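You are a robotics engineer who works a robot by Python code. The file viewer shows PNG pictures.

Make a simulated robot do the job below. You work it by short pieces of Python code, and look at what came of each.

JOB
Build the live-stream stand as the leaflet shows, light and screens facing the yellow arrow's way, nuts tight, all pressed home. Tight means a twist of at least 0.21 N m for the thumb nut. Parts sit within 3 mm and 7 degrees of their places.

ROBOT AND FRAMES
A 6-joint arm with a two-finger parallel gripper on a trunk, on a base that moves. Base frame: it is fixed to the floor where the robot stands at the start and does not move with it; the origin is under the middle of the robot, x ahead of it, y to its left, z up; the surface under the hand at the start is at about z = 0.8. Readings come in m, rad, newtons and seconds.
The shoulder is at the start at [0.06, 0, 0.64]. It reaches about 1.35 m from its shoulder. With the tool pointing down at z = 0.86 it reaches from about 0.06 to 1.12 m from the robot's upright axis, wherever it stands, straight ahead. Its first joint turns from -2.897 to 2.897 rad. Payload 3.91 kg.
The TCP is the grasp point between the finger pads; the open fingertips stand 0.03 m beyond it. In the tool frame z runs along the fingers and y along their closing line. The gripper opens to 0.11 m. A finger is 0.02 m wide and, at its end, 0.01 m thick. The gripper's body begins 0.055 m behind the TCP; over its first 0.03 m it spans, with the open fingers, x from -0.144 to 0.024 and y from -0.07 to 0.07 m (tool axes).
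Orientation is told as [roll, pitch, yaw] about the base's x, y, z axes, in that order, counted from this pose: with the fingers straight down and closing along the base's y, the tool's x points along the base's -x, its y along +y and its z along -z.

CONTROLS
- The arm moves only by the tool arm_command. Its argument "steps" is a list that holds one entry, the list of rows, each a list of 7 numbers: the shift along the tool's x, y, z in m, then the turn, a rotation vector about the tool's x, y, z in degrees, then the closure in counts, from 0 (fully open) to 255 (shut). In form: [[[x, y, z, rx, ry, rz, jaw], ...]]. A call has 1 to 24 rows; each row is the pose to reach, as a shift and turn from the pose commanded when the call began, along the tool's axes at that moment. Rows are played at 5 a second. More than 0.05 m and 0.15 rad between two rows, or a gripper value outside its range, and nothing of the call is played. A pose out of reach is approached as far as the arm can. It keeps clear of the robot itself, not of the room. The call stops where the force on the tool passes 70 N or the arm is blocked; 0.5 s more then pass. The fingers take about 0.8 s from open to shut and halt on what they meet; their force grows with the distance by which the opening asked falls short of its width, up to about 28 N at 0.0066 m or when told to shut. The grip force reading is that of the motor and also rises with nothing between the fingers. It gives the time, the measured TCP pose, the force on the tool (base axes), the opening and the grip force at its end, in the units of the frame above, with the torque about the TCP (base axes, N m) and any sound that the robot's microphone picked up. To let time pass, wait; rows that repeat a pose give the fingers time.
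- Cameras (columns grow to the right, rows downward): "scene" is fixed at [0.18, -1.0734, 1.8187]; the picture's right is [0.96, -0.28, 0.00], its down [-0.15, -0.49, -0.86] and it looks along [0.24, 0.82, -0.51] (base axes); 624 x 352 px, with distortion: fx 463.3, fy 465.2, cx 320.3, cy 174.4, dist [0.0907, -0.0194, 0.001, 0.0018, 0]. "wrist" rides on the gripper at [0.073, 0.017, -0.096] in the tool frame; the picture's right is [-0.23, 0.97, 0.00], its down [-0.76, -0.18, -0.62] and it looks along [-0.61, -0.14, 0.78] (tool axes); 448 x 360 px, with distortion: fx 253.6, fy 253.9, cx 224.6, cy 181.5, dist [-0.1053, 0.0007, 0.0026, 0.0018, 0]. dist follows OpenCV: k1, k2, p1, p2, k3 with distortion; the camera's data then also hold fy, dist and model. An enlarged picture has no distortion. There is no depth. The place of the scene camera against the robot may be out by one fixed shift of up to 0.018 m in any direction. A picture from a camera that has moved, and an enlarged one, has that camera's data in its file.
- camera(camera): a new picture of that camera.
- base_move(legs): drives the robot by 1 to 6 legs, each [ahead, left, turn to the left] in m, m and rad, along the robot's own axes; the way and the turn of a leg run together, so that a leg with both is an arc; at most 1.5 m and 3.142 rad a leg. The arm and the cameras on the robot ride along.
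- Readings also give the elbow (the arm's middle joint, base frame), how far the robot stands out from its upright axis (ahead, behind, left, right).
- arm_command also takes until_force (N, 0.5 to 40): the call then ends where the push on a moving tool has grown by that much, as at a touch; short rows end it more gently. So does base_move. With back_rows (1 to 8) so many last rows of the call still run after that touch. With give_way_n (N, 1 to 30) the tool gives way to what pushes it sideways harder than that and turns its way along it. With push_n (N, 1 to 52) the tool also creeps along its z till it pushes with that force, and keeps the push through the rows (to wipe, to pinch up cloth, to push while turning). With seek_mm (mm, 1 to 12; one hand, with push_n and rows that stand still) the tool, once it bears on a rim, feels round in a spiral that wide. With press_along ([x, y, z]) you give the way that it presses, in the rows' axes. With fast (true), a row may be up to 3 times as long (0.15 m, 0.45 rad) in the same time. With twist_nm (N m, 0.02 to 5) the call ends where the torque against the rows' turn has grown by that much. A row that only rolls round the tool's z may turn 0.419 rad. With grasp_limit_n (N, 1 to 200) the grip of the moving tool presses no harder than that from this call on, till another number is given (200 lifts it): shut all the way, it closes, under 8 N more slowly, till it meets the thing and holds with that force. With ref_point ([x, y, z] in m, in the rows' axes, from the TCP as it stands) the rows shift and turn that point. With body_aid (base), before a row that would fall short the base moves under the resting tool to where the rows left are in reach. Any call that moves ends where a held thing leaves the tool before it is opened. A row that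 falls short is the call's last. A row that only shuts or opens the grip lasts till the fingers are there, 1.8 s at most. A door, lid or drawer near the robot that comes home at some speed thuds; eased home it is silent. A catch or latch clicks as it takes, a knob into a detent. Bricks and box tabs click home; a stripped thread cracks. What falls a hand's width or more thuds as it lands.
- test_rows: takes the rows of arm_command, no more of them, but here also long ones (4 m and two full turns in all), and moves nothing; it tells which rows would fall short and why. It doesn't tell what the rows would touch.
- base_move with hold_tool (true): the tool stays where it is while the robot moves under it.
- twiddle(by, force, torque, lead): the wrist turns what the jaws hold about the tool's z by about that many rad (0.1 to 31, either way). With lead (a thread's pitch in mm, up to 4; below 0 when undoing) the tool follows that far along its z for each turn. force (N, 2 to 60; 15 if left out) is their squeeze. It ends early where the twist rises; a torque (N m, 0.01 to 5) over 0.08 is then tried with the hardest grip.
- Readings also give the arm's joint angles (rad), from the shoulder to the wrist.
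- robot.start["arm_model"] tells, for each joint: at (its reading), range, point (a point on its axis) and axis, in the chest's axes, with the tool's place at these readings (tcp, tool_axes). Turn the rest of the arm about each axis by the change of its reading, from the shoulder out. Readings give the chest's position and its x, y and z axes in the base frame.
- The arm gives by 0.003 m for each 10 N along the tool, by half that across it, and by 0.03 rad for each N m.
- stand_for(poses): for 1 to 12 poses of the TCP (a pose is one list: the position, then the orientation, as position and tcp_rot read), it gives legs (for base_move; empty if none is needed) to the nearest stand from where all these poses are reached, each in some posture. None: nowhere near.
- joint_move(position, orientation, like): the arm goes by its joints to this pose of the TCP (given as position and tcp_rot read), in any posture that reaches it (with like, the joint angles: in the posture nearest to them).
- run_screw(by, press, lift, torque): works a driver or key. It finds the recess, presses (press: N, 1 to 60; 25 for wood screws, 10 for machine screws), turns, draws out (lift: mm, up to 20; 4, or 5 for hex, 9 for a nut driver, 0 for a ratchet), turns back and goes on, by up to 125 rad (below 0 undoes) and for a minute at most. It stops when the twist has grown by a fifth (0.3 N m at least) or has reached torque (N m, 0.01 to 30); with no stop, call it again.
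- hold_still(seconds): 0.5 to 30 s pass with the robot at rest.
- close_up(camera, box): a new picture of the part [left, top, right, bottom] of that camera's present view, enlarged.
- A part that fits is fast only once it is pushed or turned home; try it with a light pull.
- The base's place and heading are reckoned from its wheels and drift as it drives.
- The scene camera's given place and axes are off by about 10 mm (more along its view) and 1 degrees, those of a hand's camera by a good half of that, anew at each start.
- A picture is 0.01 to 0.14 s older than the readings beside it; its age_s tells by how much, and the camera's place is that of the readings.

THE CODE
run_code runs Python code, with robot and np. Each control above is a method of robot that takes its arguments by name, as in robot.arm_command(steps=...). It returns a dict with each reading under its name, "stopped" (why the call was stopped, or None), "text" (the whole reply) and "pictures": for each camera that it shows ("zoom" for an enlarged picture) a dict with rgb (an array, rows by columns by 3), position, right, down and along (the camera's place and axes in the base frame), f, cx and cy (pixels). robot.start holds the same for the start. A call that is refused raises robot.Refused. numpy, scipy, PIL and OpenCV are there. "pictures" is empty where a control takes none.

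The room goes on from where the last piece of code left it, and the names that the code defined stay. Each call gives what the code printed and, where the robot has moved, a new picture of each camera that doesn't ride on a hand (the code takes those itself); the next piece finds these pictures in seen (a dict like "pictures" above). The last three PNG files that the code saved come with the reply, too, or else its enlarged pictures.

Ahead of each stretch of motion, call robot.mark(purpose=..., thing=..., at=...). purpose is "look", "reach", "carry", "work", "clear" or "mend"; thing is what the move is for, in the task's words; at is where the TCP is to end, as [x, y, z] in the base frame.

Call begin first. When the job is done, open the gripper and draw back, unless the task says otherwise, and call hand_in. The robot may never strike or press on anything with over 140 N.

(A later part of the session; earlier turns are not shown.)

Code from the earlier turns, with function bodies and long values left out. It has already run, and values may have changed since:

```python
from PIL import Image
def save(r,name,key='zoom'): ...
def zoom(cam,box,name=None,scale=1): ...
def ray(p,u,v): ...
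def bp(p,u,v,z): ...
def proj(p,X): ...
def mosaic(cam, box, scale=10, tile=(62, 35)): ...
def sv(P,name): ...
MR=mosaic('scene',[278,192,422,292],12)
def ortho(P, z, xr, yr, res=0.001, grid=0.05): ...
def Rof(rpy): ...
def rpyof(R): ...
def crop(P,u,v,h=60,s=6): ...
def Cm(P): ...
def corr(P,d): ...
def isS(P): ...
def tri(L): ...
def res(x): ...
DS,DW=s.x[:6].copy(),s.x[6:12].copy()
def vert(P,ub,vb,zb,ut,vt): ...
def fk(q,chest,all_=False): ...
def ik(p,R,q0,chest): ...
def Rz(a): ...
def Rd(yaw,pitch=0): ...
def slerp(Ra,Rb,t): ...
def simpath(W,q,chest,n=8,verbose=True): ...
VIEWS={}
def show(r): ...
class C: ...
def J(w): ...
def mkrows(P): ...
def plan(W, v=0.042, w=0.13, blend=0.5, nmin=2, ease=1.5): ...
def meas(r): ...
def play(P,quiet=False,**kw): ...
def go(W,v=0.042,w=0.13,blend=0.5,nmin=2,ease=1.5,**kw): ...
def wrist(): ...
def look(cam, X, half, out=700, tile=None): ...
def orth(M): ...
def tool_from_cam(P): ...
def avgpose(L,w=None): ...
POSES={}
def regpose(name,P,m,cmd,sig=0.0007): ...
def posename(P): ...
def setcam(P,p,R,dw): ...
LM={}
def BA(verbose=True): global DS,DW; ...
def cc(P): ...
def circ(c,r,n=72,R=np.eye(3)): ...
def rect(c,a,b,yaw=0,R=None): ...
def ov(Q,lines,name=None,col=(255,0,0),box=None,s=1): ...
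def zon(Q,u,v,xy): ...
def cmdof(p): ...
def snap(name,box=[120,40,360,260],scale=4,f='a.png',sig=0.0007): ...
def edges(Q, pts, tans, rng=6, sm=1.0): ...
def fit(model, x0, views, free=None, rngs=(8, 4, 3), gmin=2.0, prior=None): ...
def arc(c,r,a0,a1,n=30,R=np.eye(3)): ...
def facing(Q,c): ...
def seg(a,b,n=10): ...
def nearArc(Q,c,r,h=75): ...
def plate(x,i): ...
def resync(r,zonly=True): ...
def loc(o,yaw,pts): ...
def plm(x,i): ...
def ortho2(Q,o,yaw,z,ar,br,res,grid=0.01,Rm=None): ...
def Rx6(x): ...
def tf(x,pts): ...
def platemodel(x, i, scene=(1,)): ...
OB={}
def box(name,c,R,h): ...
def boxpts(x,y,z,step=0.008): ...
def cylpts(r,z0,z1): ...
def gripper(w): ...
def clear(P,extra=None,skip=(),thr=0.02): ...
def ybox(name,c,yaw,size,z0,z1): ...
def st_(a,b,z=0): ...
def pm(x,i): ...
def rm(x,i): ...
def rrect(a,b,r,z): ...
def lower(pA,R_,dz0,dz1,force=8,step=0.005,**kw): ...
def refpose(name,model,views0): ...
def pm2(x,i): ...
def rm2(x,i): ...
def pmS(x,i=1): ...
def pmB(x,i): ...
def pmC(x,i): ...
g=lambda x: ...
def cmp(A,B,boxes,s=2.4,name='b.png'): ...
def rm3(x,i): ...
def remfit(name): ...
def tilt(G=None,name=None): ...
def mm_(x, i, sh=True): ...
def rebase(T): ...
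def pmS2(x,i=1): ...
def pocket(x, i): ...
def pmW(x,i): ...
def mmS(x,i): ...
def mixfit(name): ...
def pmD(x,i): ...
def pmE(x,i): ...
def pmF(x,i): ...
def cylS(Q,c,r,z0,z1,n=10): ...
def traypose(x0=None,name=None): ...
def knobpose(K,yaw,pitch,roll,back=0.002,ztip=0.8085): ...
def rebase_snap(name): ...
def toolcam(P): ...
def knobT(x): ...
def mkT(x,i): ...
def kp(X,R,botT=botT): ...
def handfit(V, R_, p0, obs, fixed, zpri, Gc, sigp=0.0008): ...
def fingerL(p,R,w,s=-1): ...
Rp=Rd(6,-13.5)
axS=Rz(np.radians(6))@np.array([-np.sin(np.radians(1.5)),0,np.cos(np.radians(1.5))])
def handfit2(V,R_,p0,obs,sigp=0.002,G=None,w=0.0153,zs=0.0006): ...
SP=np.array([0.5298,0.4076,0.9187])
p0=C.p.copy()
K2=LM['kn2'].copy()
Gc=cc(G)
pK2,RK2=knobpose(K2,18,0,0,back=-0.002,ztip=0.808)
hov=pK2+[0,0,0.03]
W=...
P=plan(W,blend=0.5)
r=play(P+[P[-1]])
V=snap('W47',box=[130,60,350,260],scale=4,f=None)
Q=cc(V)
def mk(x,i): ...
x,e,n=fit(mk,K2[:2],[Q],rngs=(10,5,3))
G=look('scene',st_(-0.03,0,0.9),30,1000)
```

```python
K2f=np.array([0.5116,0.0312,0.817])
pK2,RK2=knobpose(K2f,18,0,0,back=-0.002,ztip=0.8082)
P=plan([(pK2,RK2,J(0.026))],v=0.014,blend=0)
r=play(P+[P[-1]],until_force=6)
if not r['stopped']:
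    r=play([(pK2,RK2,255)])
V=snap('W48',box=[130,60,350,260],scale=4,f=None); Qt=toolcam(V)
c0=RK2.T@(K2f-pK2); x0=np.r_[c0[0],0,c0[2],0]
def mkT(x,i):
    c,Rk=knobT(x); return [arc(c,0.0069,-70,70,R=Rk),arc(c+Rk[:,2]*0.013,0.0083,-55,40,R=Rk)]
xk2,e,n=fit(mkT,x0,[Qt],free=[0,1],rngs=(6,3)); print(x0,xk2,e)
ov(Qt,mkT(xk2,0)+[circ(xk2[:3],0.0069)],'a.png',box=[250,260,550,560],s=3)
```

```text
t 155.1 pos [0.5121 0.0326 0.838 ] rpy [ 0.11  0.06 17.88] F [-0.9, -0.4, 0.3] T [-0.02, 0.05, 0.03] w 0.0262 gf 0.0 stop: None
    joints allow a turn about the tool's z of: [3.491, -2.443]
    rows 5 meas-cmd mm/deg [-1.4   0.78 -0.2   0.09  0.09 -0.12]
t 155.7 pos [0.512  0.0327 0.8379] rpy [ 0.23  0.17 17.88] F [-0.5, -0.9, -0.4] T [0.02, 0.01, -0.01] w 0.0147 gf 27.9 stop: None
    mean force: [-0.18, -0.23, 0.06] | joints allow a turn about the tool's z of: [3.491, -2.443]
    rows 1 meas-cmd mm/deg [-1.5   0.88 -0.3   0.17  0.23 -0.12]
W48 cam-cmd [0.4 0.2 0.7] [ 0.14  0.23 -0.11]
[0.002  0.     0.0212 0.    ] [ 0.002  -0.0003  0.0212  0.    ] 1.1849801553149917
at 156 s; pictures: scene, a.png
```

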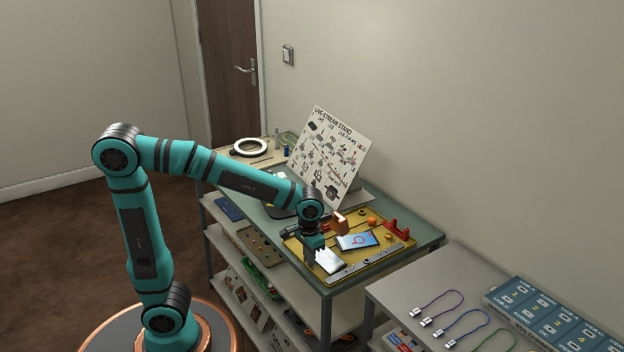

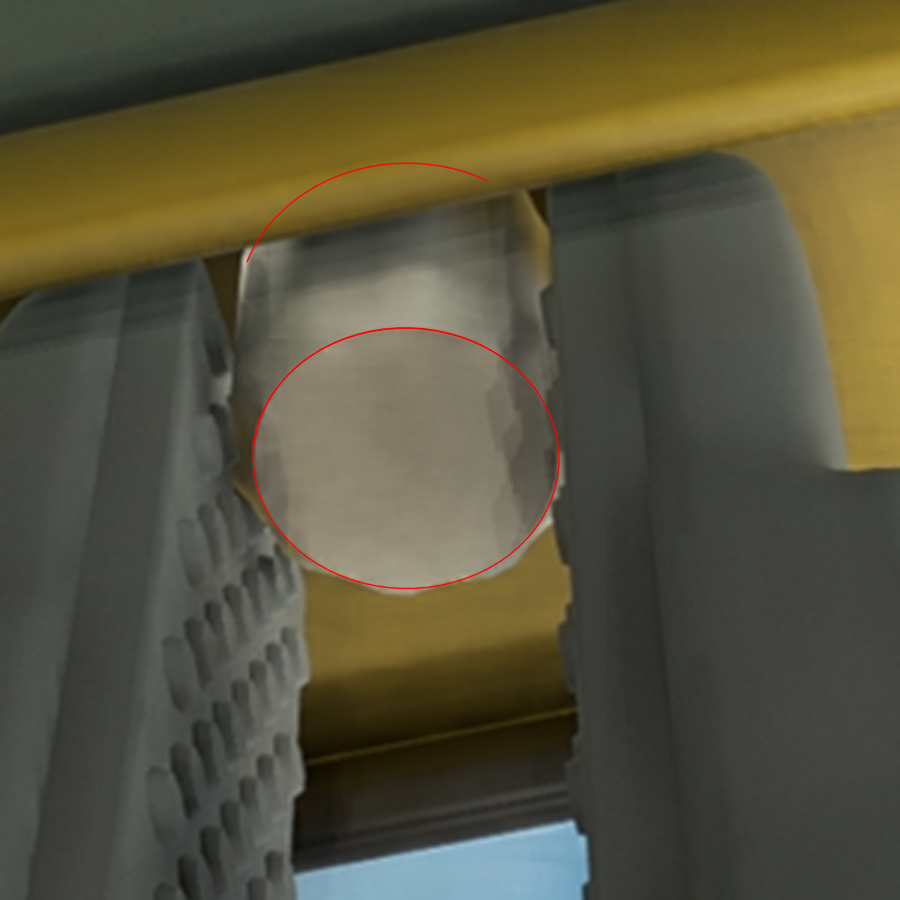

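```python
cT,RkT=knobT(xk2); botT2=cT+RkT[:,2]*0.013
held=np.vstack([circ(cT,0.0087,12,RkT),circ(botT2,0.0087,12,RkT)])
Sf=np.array([0.4750,0.3530,0.9175])
Rp=Rof(np.radians([2,-2,6]))
hov=kp(Sf-Rp[:,2]*0.011,Rp,botT2)
OB['knob1']=(np.array([0.507,0.357,0.917]),np.eye(3),np.array([0.009,0.009,0.008]))
W=[(pK2+[0,0,0.04],RK2,255),([0.48,0.25,0.985],Rp,None),(hov+[0,-0.008,0.012],Rp,255)]
P=plan(W,blend=0.6); 
p_,R_,j_=C.p,C.R,C.jaw
P+= [(hov+[0,-0.003,0.006],Rp,255),(hov+[0,-0.0005,0.002],Rp,255),(hov,Rp,255),(hov,Rp,255)]
clear(P,extra={'w':0.016,'held':held},thr=0.02)
robot.mark(purpose='carry',thing='knob',at=kp(Sf+Rp[:,2]*0.009,Rp,botT2).tolist())
r=play(P)
V=snap('W49',box=[130,60,350,260],scale=4,f='a.png')
G=look('scene',st_(-0.04,-0.03,0.92),22,900); sv(G,'b.png')
```

```text
rows 15 clear: {'fingers-table': (17, 0), 'fingers-mixer': (12, 13), 'fingers-mic': (14, 13), 'fingers-knob1': (13, 13), 'held-table': (13, 0), 'held-mixer': (8, 13), 'held-knob1': (15, 13)}
   end q [-0.44 -0.22  1.98  0.02  1.33  0.33] max step 0.11 err 0.0000 margin 0.43
t 159.4 pos [0.4758 0.3536 0.9642] rpy [ 2.01 -2.01  6.07] F [-0.1, 0.4, 1.0] T [0.01, 0.0, -0.01] w 0.0147 gf 27.7 stop: None
    joints allow a turn about the tool's z of: [2.618, -3.316]
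    rows 15 meas-cmd mm/deg [ 0.23  1.87  1.48  0.01 -0.    0.07]
W49 cam-cmd [0.3 1.8 0.5] [-0.12  0.07  0.01]
at 159 s; pictures: scene, a.png, b.png
```

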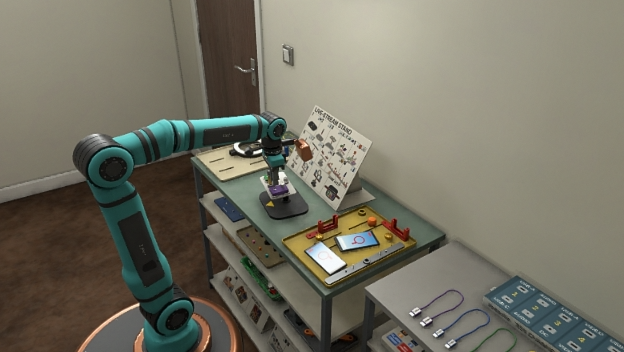

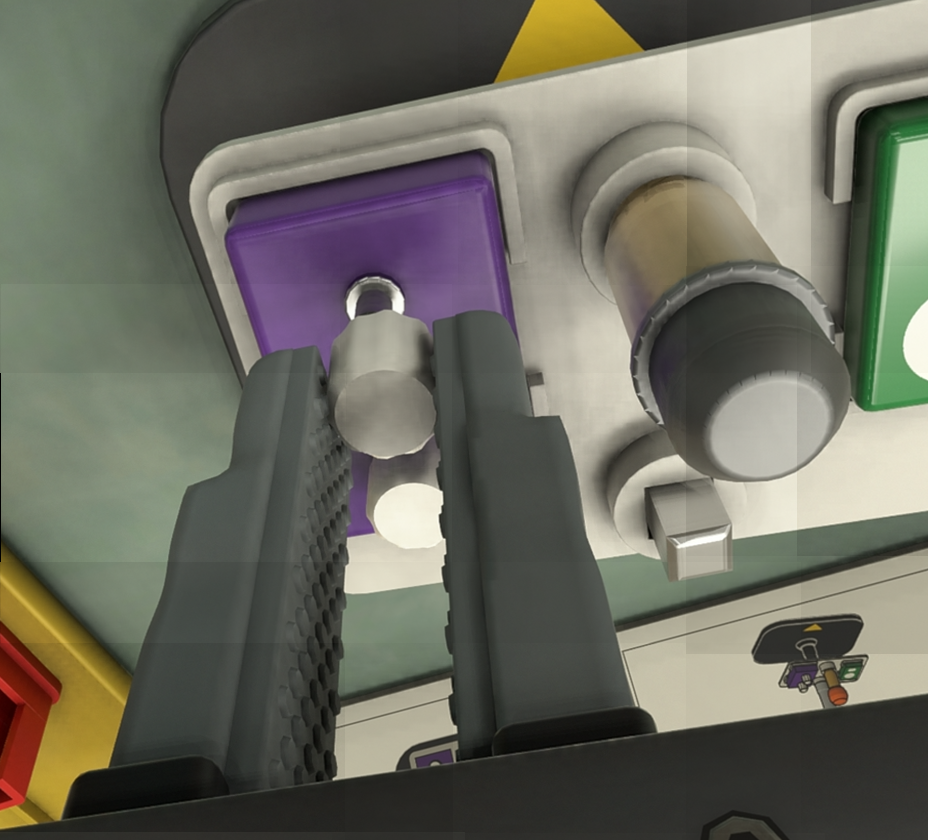

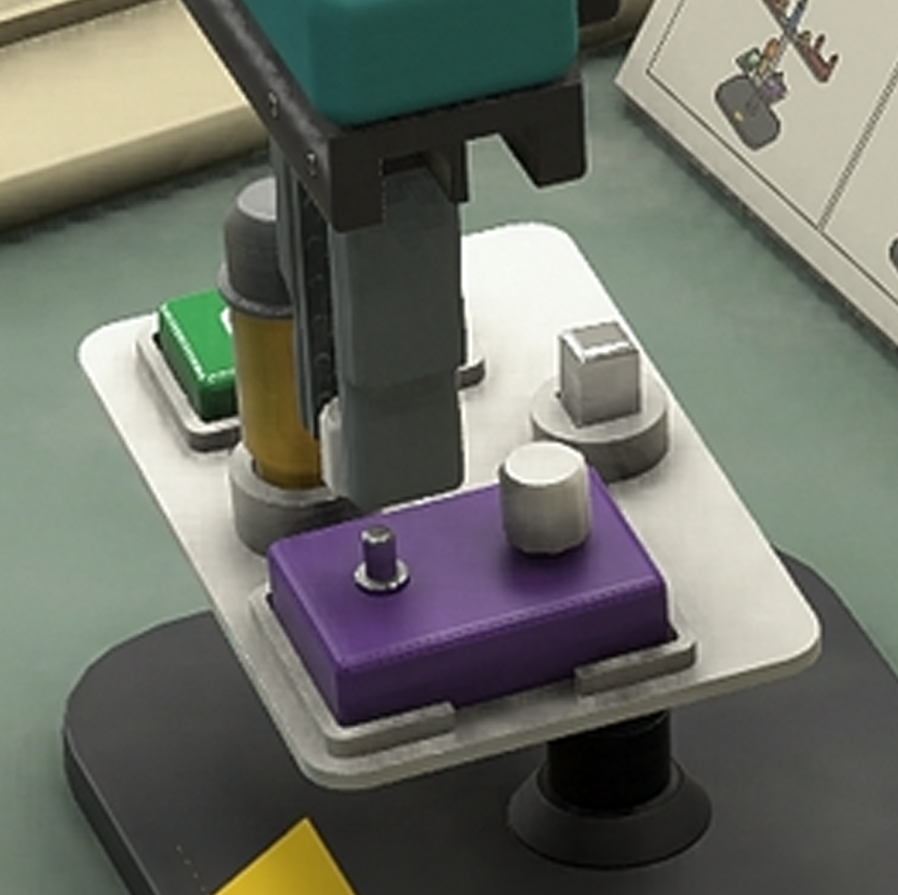

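```python
V49=VIEWS['W49']; G49=G; Gc=cc(G49); v=POSES['W49']; R_=v['R']
Qw=setcam(V49,v['p'],R_,DW)
def mw(x,i): return [arc(x[:3],0.0049,110,250,R=Rz(np.radians(6)))]
w0=bp(Qw,375,302,0.9095); xw,e,n=fit(mw,w0,[Qw],free=[0,1],rngs=(5,3)); uw=proj(Qw,xw)[0]; print(xw,e,uw)
obs={'wash':(tuple(uw),(382,573)),'k1':((413,516),(544,464)),'spig':((701,561),None)}
ph,Xs2=handfit(V49,R_,v['p'],obs,{'spig':SP},{'wash':(0.9085,0.001),'k1':(0.923,0.001)},Gc)
print(ph,v['p'],C.p,Xs2); kb=ph+R_@botT2; print('knob bottom',kb)
top=bp(Gc,378,533,Xs2['wash'][2]+0.0085); print('top',top)
Q=setcam(V49,ph,R_,DW)
ov(Q,[circ(Xs2['wash'],0.0049),circ(Xs2['k1'],0.0069),circ(SP,0.006),circ(kb,0.0083,R=R_),circ(kb-R_[:,2]*0.013,0.0069,R=R_)],'a.png',box=[250,200,800,620],s=1.7)
ov(Gc,fingerL(ph,R_,0.0147)+[circ(kb,0.0083,R=R_),circ(Xs2['wash'],0.0049)],'b.png',box=[250,350,550,650],s=3)
Tp=traypose()
```

```text
[0.4752 0.3531 0.9095] 0.5042745119323409 [373.7285 304.2125]
res [-0.9  1.  -1.  -0.   0.4 -0.4 -0.  -0.8  0.2 -0.1  0.1  0.3  1.2  0.2 -0.8]
[0.4752 0.3544 0.9629] [0.4759 0.3536 0.9637] [0.4756 0.3517 0.9627] {'wash': array([0.4752, 0.3539, 0.9077]), 'k1': array([0.5066, 0.356 , 0.9242])}
knob bottom [0.4742 0.3552 0.9286]
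top [0.4749 0.3541 0.9162]
tray [0.5299 0.4076 0.9035] [-0.1689 -1.4218  3.6529] 0.4249648921516197
at 159 s; pictures: a.png, b.png
```

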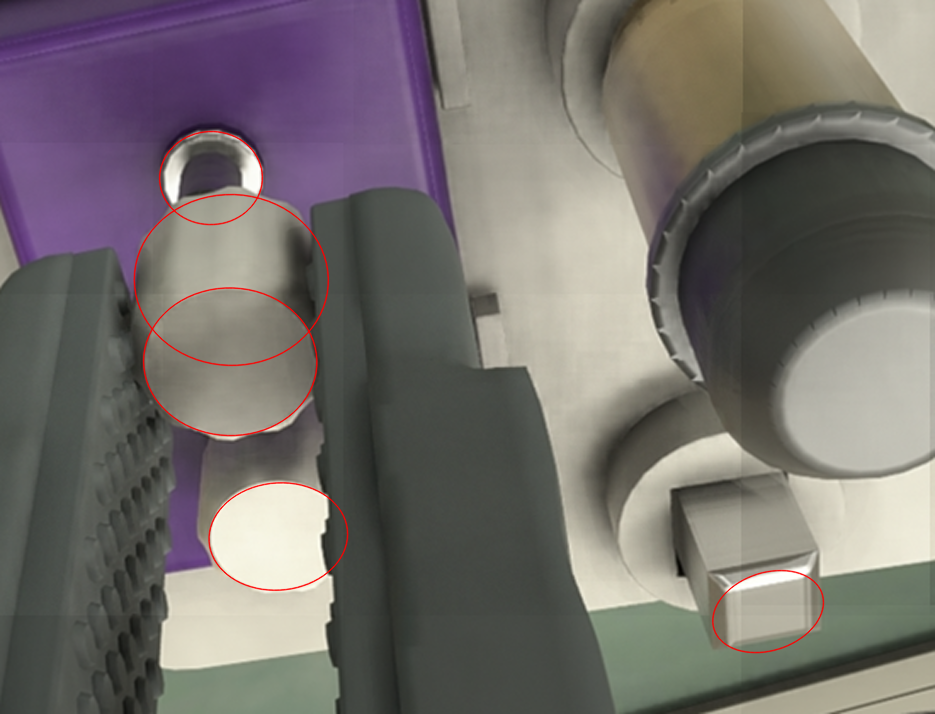

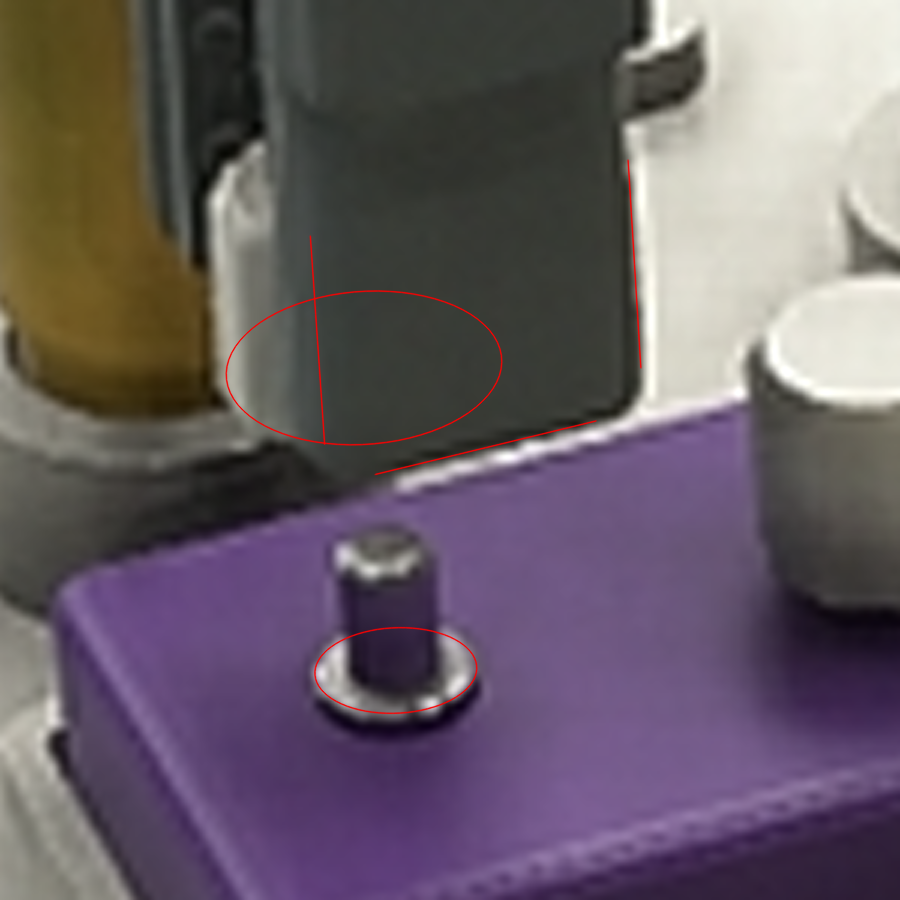

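```python
Sf=np.array([0.4748,0.3536,0.9162]); Wf=Xs2['wash']; K1p=Xs2['k1']
botT2=botT2+[0.0003,0,0]
C.p=ph+[0,-0.0009,0]
tgt=kp(Sf-Rp[:,2]*0.0025,Rp,botT2)
P=plan([(tgt,Rp,255)],v=0.008,blend=0,ease=1)
r=play(P+[P[-1]])
V=snap('W50',box=[130,60,350,260],scale=4,f=None)
G=look('scene',st_(-0.04,-0.03,0.92),22,900)
v=POSES['W50']; print(v['p'],C.p)
Q=setcam(V,C.p,v['R'],DW); kb=C.p+v['R']@botT2
ov(Q,[circ(Wf,0.0049),circ(K1p,0.0069),circ(SP,0.006),circ(kb,0.0083,R=R_)],'a.png',box=[250,200,800,620],s=1.7)
ov(cc(G),fingerL(C.p,v['R'],0.0147)+[circ(kb,0.0083,R=v['R']),circ(Wf,0.0049)],'b.png',box=[250,350,550,650],s=3)
```

```text
t 160.4 pos [0.4765 0.3516 0.9535] rpy [ 2.01 -2.01  6.07] F [0.8, -0.1, 0.7] T [0.0, 0.01, -0.02] w 0.0147 gf 28.2 stop: None
    joints allow a turn about the tool's z of: [2.618, -3.316]
    rows 4 meas-cmd mm/deg [ 0.57 -1.09  0.56  0.01 -0.    0.07]
W50 cam-cmd [ 1.  -0.5 -0.4] [-0.03  0.05  0.1 ]
[0.4767 0.3519 0.953 ] [0.4759 0.3527 0.9529]
at 160 s; pictures: scene, a.png, b.png
```

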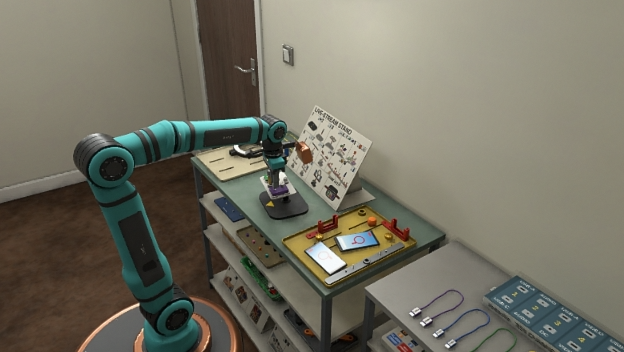

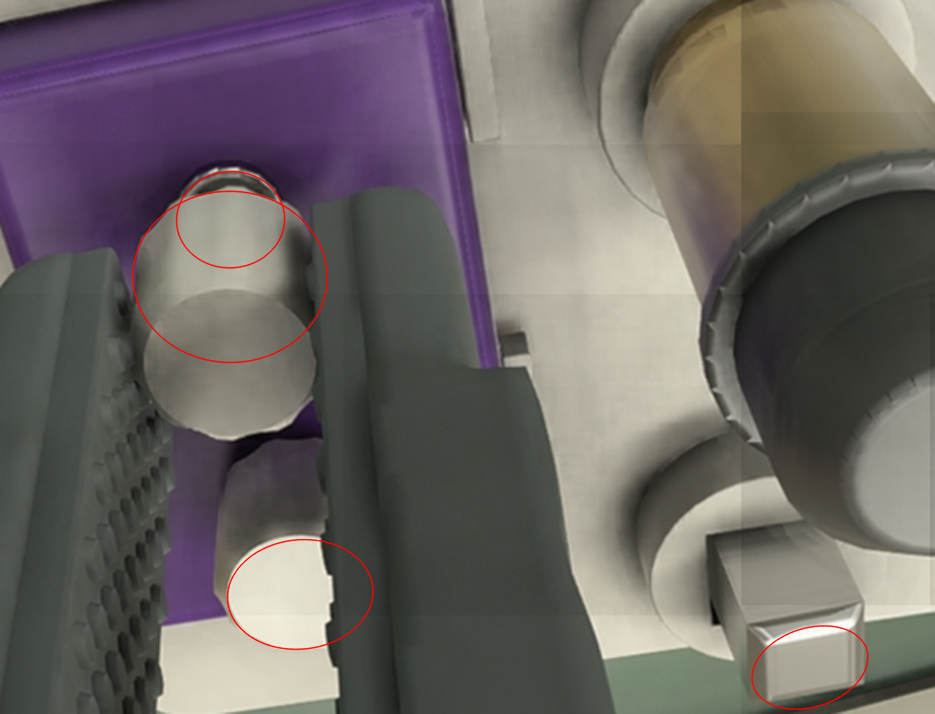

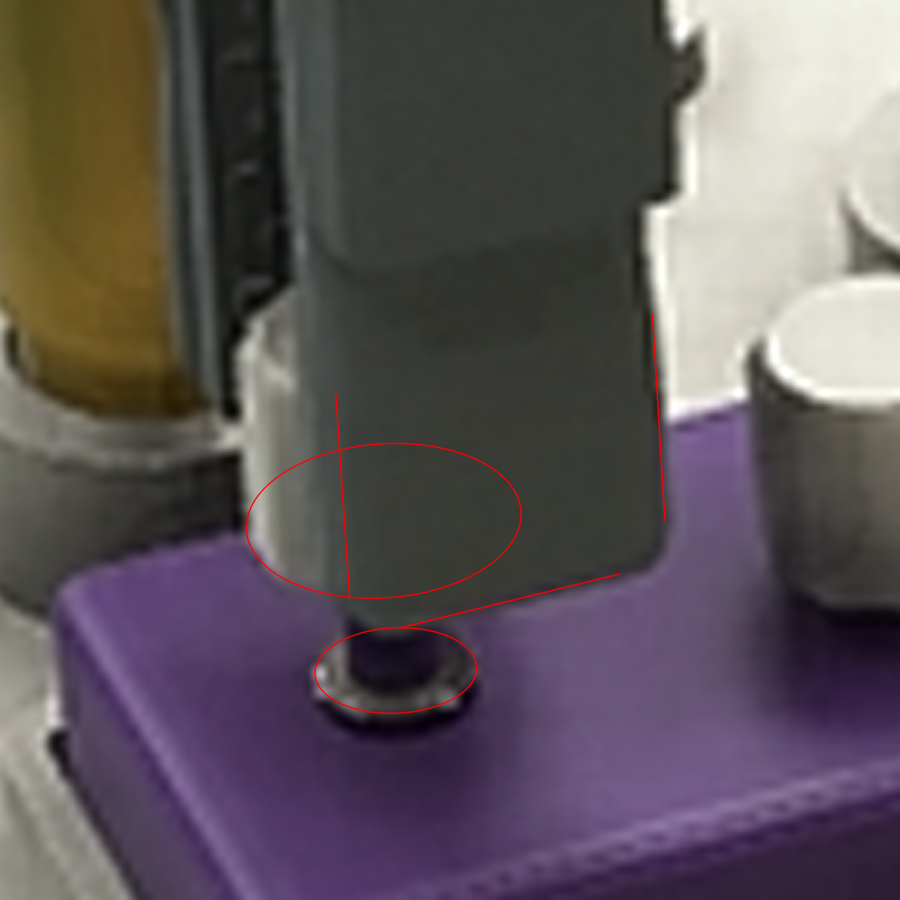

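```python
robot.mark(purpose='work',thing='knob',at=kp(Sf+Rp[:,2]*0.009,Rp,botT2).tolist())
p0=C.p.copy()
P=[(p0+Rp[:,2]*d,Rp,255) for d in [0.002,0.004,0.006,0.008,0.0095,0.011,0.012,0.013,0.014,0.015,0.016,0.017,0.018]]
r=play(P,until_force=8)
if r['stopped']: print(resync(r,False))
V=snap('W51',box=[130,60,350,260],scale=4,f='a.png')
G=look('scene',st_(-0.04,-0.03,0.92),22,900); sv(G,'b.png')
```

```text
t 163.2 pos [0.4763 0.3518 0.9427] rpy [ 1.95 -1.89  6.07] F [-0.5, -2.1, 2.9] T [-0.05, 0.01, 0.02] w 0.0147 gf 28.3 stop: stopped in row 11: the force on the tool changed by as much as was asked; the commanded pose now lies on the row's line, as far along as the tool got
    joints allow a turn about the tool's z of: [2.618, -3.316] | stopped in row 11: the force on the tool changed by as much as was asked; the commanded pose now lies on the row's line, as far along as the tool got
    rows 13 meas-cmd mm/deg [-0.19 -1.58  7.73 -0.06  0.1   0.07]
[0.4765 0.3525 0.9426]
W51 cam-cmd [0.2 0.4 0.8] [-0.18  0.09  0.03]
at 163 s; pictures: scene, a.png, b.png
```

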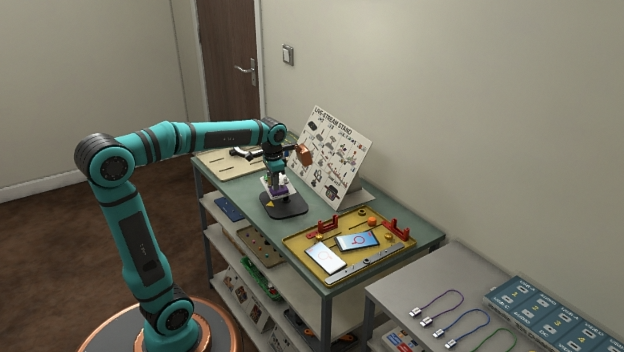

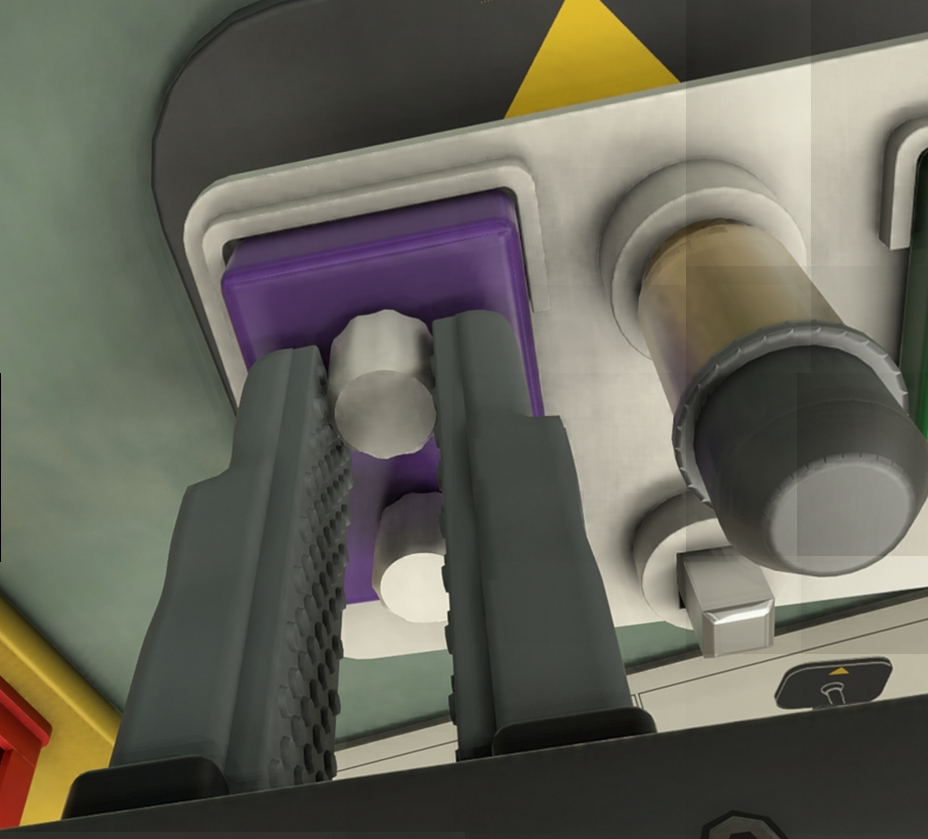

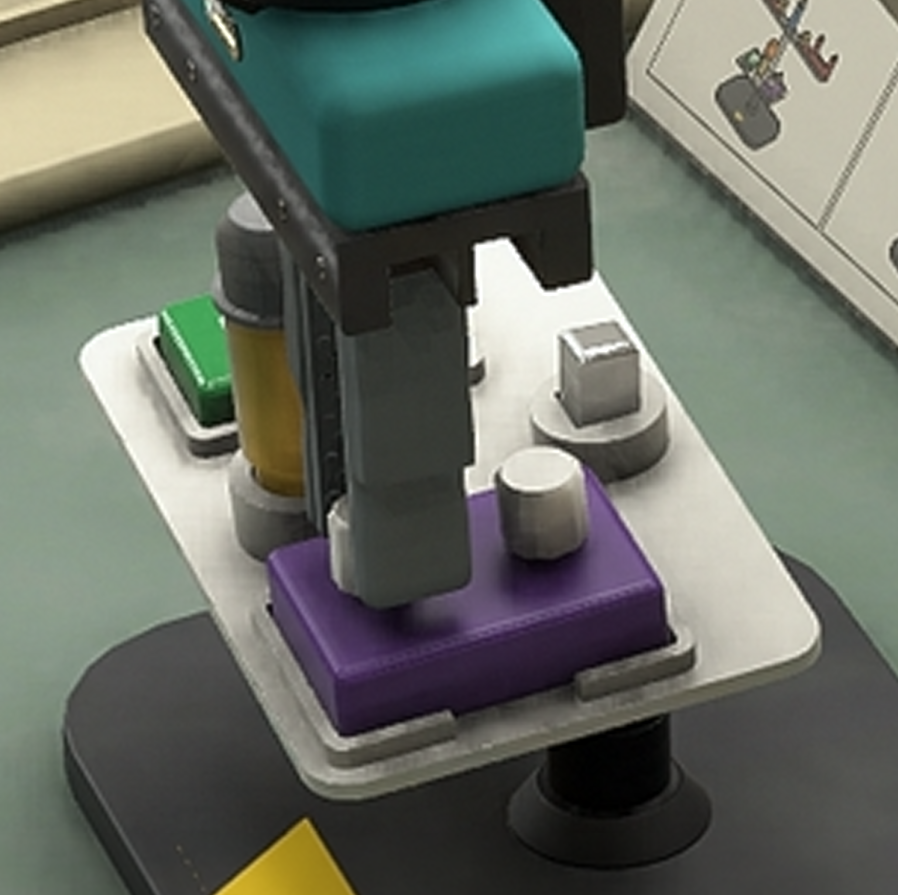

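```python
p0=C.p.copy()
P=[(p0+Rp[:,2]*d,Rp,255) for d in np.arange(0.001,0.0081,0.001)]
r=play(P,until_force=8)
if r['stopped']: print(resync(r,False))
V=snap('W52',box=[130,60,350,260],scale=4,f='a.png')
G=look('scene',st_(-0.04,-0.03,0.92),22,900); sv(G,'b.png')
```

```text
t 165.6 pos [0.4767 0.3521 0.9397] rpy [ 1.89 -2.06  6.19] F [0.2, -1.8, 2.8] T [-0.05, -0.04, 0.01] w 0.0147 gf 28.2 stop: stopped in row 8: the force on the tool changed by as much as was asked; the commanded pose now lies on the row's line, as far along as the tool got
    joints allow a turn about the tool's z of: [2.618, -3.316] | heard: snap | stopped in row 8: the force on the tool changed by as much as was asked; the commanded pose now lies on the row's line, as far along as the tool got
    rows 8 meas-cmd mm/deg [-0.18 -1.07  5.99 -0.1  -0.07  0.18]
[0.4769 0.3514 0.94  ]
W52 cam-cmd [ 0.2 -1.   1.1] [-0.07 -0.04  0.09]
at 166 s; pictures: scene, a.png, b.png
```

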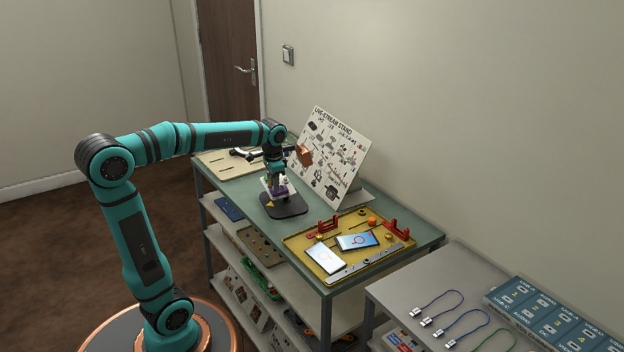

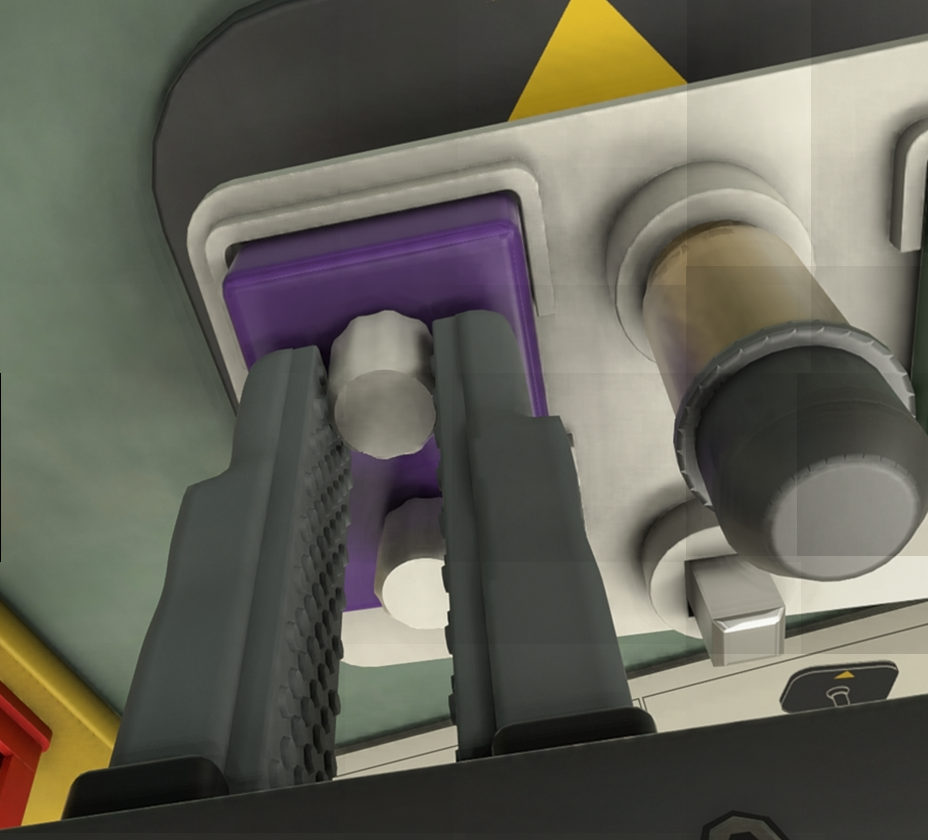

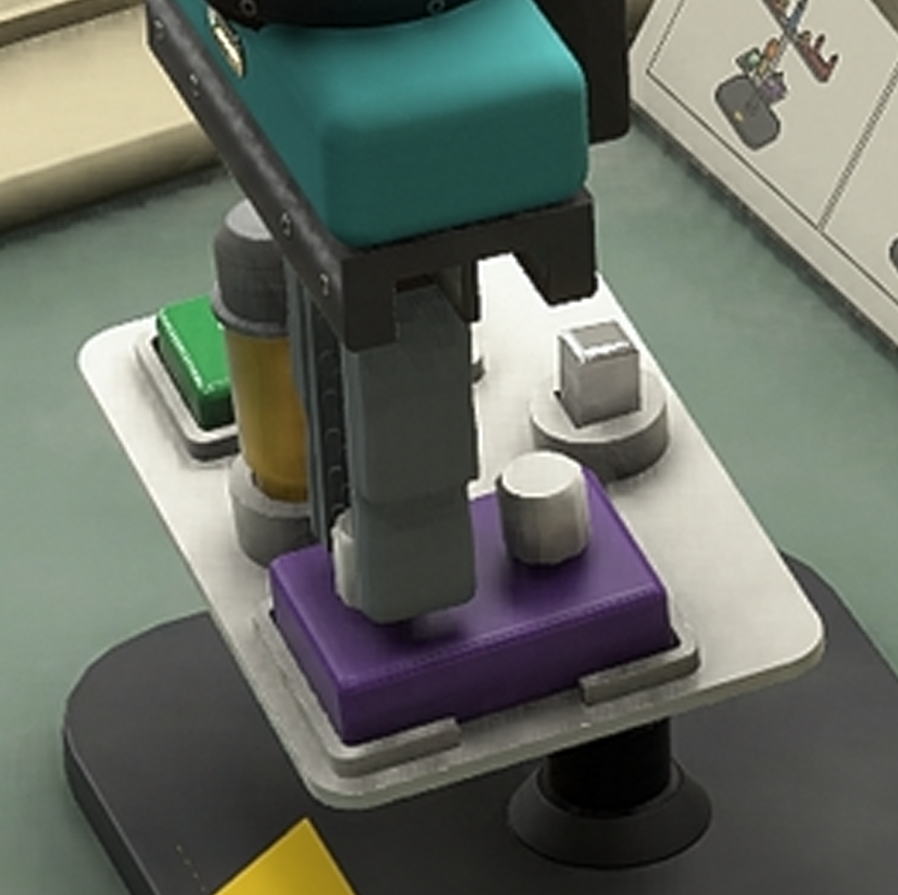

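```python
robot.mark(purpose='clear',thing='knob',at=(C.p+[0,-0.004,0.03]).tolist())
r=play([(C.p,C.R,J(0.022))])
FO=LM['foam'].copy()
pF=np.array([FO[0],FO[1],0.8405]); RF=Rd(18)
hov=pF+[0,0,0.04]
W=[(C.p+[0,-0.003,0.032],None,J(0.022)),([0.53,0.28,0.985],Rd(10),J(0.03)),([0.77,0.18,0.93],RF,J(0.048)),(hov,RF,J(0.048))]
P=plan(W,blend=0.5); clear(P,thr=0.02)
robot.mark(purpose='reach',thing='foam',at=pF.tolist())
r=play(P+[P[-1]])
V=snap('W53',box=[110,40,370,260],scale=3.5,f=None); Q=cc(V)
ov(Q,[circ(FO,0.0105),circ([FO[0],FO[1],0.816],0.017)],'a.png')
G=look('scene',st_(-0.03,0,0.9),30,1000); sv(G,'b.png')
```

```text
t 166.2 pos [0.4768 0.3532 0.9384] rpy [ 1.83 -1.95  6.07] F [0.4, 0.5, 0.7] T [0.02, 0.02, -0.01] w 0.0217 gf 0.1 stop: None
    mean force: [-0.02, -0.79, 1.03] | joints allow a turn about the tool's z of: [2.618, -3.316]
    rows 1 meas-cmd mm/deg [-0.08  1.55 -0.71 -0.17  0.03  0.07]
rows 13 clear: {'fingers-mixer': (0, 0), 'fingers-mic': (14, 0), 'fingers-knob1': (10, 0)}
   end q [-0.04  0.29  1.57 -0.    1.29 -0.28] max step 0.09 err 0.0000 margin 0.56
t 169.2 pos [0.7984 0.1744 0.8763] rpy [ 0.17  0.06 18.05] F [0.4, 0.1, -0.5] T [-0.02, -0.01, 0.02] w 0.0478 gf 0.1 stop: None
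    joints allow a turn about the tool's z of: [3.142, -2.618]
    rows 14 meas-cmd mm/deg [-0.95 -1.12 -4.2   0.15  0.11  0.05]
W53 cam-cmd [-0.  -0.2 -2.9] [0.21 0.14 0.03]
at 169 s; pictures: scene, a.png, b.png
```

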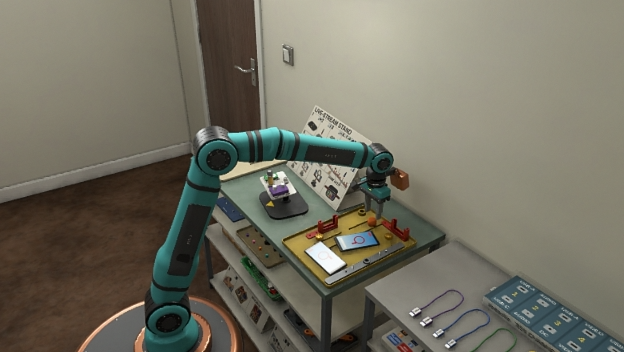

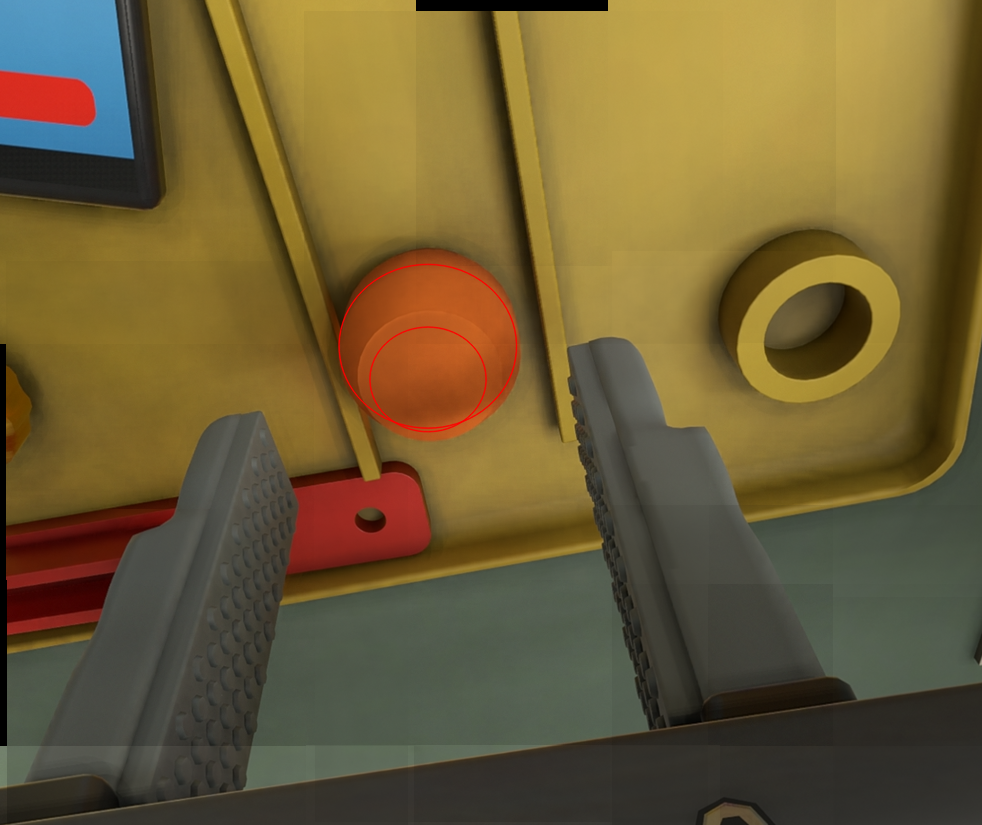

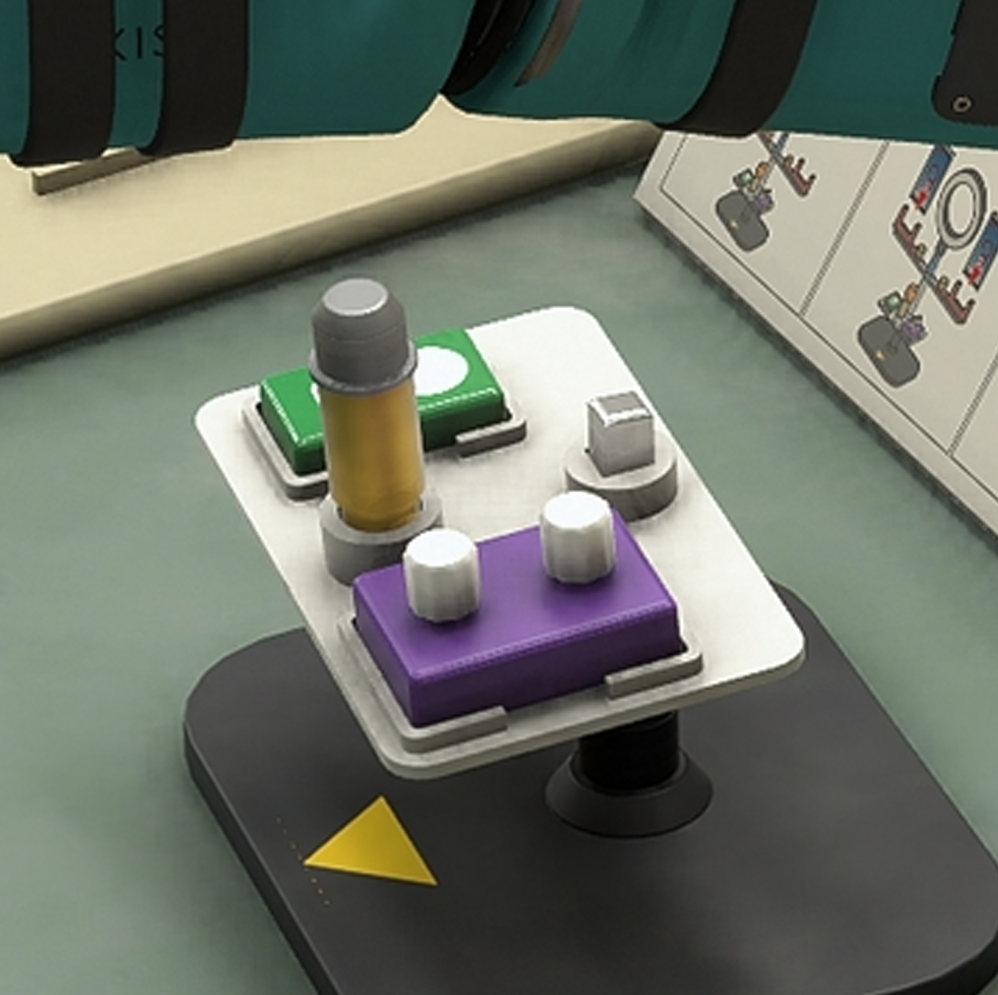

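```python
GS2=G; v=POSES['W53']; C.p=C.p+[0,-0.0003,-0.0031]
def mf(x,i): return [circ([x[0],x[1],0.8283],x[2])]
x,e,n=fit(mf,[FO[0],FO[1],0.0125],[Q],rngs=(6,3)); print(x,e)
FOf=np.array([x[0],x[1],0.8283]); rF=x[2]
pF=np.array([FOf[0],FOf[1],0.8408])
P=plan([(pF,RF,J(0.045))],v=0.016,blend=0)
r=play(P+[P[-1]],until_force=6)
if not r['stopped']:
    r=play([(pF,RF,255)],grasp_limit_n=20)
V=snap('W54',box=[110,40,370,260],scale=3.5,f=None); Qt=toolcam(V)
def mfT(x,i): return [circ([x[0],x[1],x[2]],rF)]
x0=RF.T@(FOf-pF)
xf,e,n=fit(mfT,x0,[Qt],free=[0,1],rngs=(8,4)); print(x0,xf,e)
ov(Qt,mfT(xf,0),'a.png')
```

```text
[0.7988 0.1758 0.0131] 0.1900645045774345
t 171.1 pos [0.7989 0.1769 0.8417] rpy [ 0.17  0.06 18.05] F [-0.5, 0.0, -0.7] T [-0.02, -0.04, 0.0] w 0.0459 gf 0.1 stop: None
    joints allow a turn about the tool's z of: [3.142, -2.618]
    rows 5 meas-cmd mm/deg [0.06 1.07 0.9  0.15 0.11 0.05]
t 172.3 pos [0.7984 0.1774 0.8415] rpy [ 0.17  0.17 18.05] F [0.5, -0.1, -0.4] T [0.02, 0.04, 0.01] w 0.0329 gf 18.1 stop: None
    mean force: [0.13, 0.2, 0.05] | joints allow a turn about the tool's z of: [3.142, -2.618]
    rows 1 meas-cmd mm/deg [-0.44  1.57  0.7   0.11  0.22  0.05]
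W54 cam-cmd [-0.4  1.1  0.7] [-0.02  0.21 -0.04]
[0.     0.     0.0125] [-0.0007 -0.0004  0.0125] 0.5159281434529146
at 172 s; pictures: scene, a.png
```

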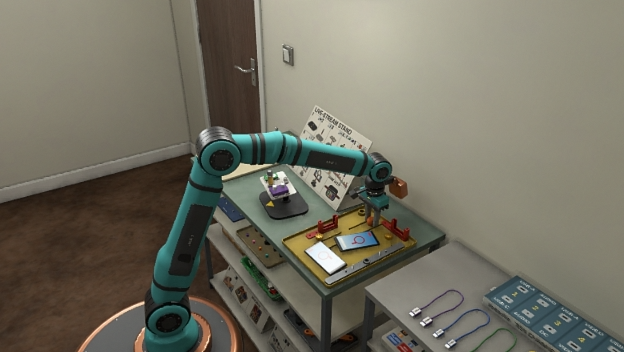

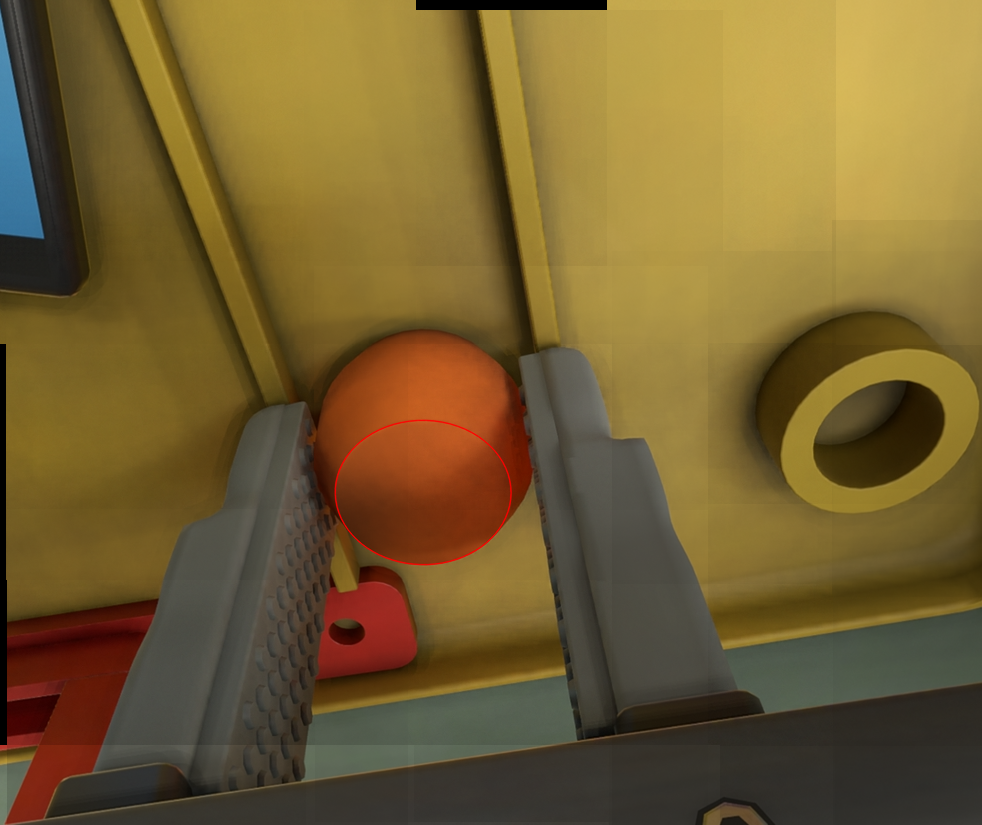

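```python
fT=np.array([-0.0003,-0.0003,0.0132]); fB=fT+[0,0,0.0243]
Mt=bp(cc(GS2),355,293,0.9622); print(Mt)
Rp=Rof(np.radians([2,-3,6]))
hov=kp(Mt-Rp[:,2]*0.016,Rp,fB)
held=np.vstack([circ(fT,0.013,12),circ(fB,0.013,12),circ((fT+fB)/2,0.0175,12)])
W=[(pF+[0,0,0.05],RF,255),([0.66,0.21,0.99],None,None),([0.50,0.34,1.035],Rp,None),(hov+[0,-0.008,0.010],Rp,255)]
P=plan(W,blend=0.6)+[(hov+[0,-0.003,0.005],Rp,255),(hov+[0,-0.0005,0.002],Rp,255),(hov,Rp,255),(hov,Rp,255)]
clear(P,extra={'w':0.034,'held':held},thr=0.02)
robot.mark(purpose='carry',thing='foam',at=kp(Mt+Rp[:,2]*0.015,Rp,fB).tolist())
r=play(P)
V=snap('W55',box=[110,40,370,260],scale=3.5,f='a.png')
G=look('scene',st_(-0.055,0,0.95),22,900); sv(G,'b.png')
```

```text
[0.4673 0.3995 0.9622]
rows 18 clear: {'held-table': (13, 0), 'held-mic': (12, 16)}
   end q [-0.54 -0.21  1.88  0.01  1.41  0.43] max step 0.10 err 0.0000 margin 0.57
t 176.0 pos [0.4633 0.3988 1.0175] rpy [ 2.06 -2.75  6.07] F [0.4, -0.2, -1.2] T [-0.02, 0.02, 0.0] w 0.0329 gf 18.7 stop: None
    joints allow a turn about the tool's z of: [2.443, -3.316]
    rows 18 meas-cmd mm/deg [-1.09  1.22  1.91  0.04  0.25  0.08]
W55 cam-cmd [-0.2  1.2  1. ] [0.02 0.17 0.15]
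at 176 s; pictures: scene, a.png, b.png
```

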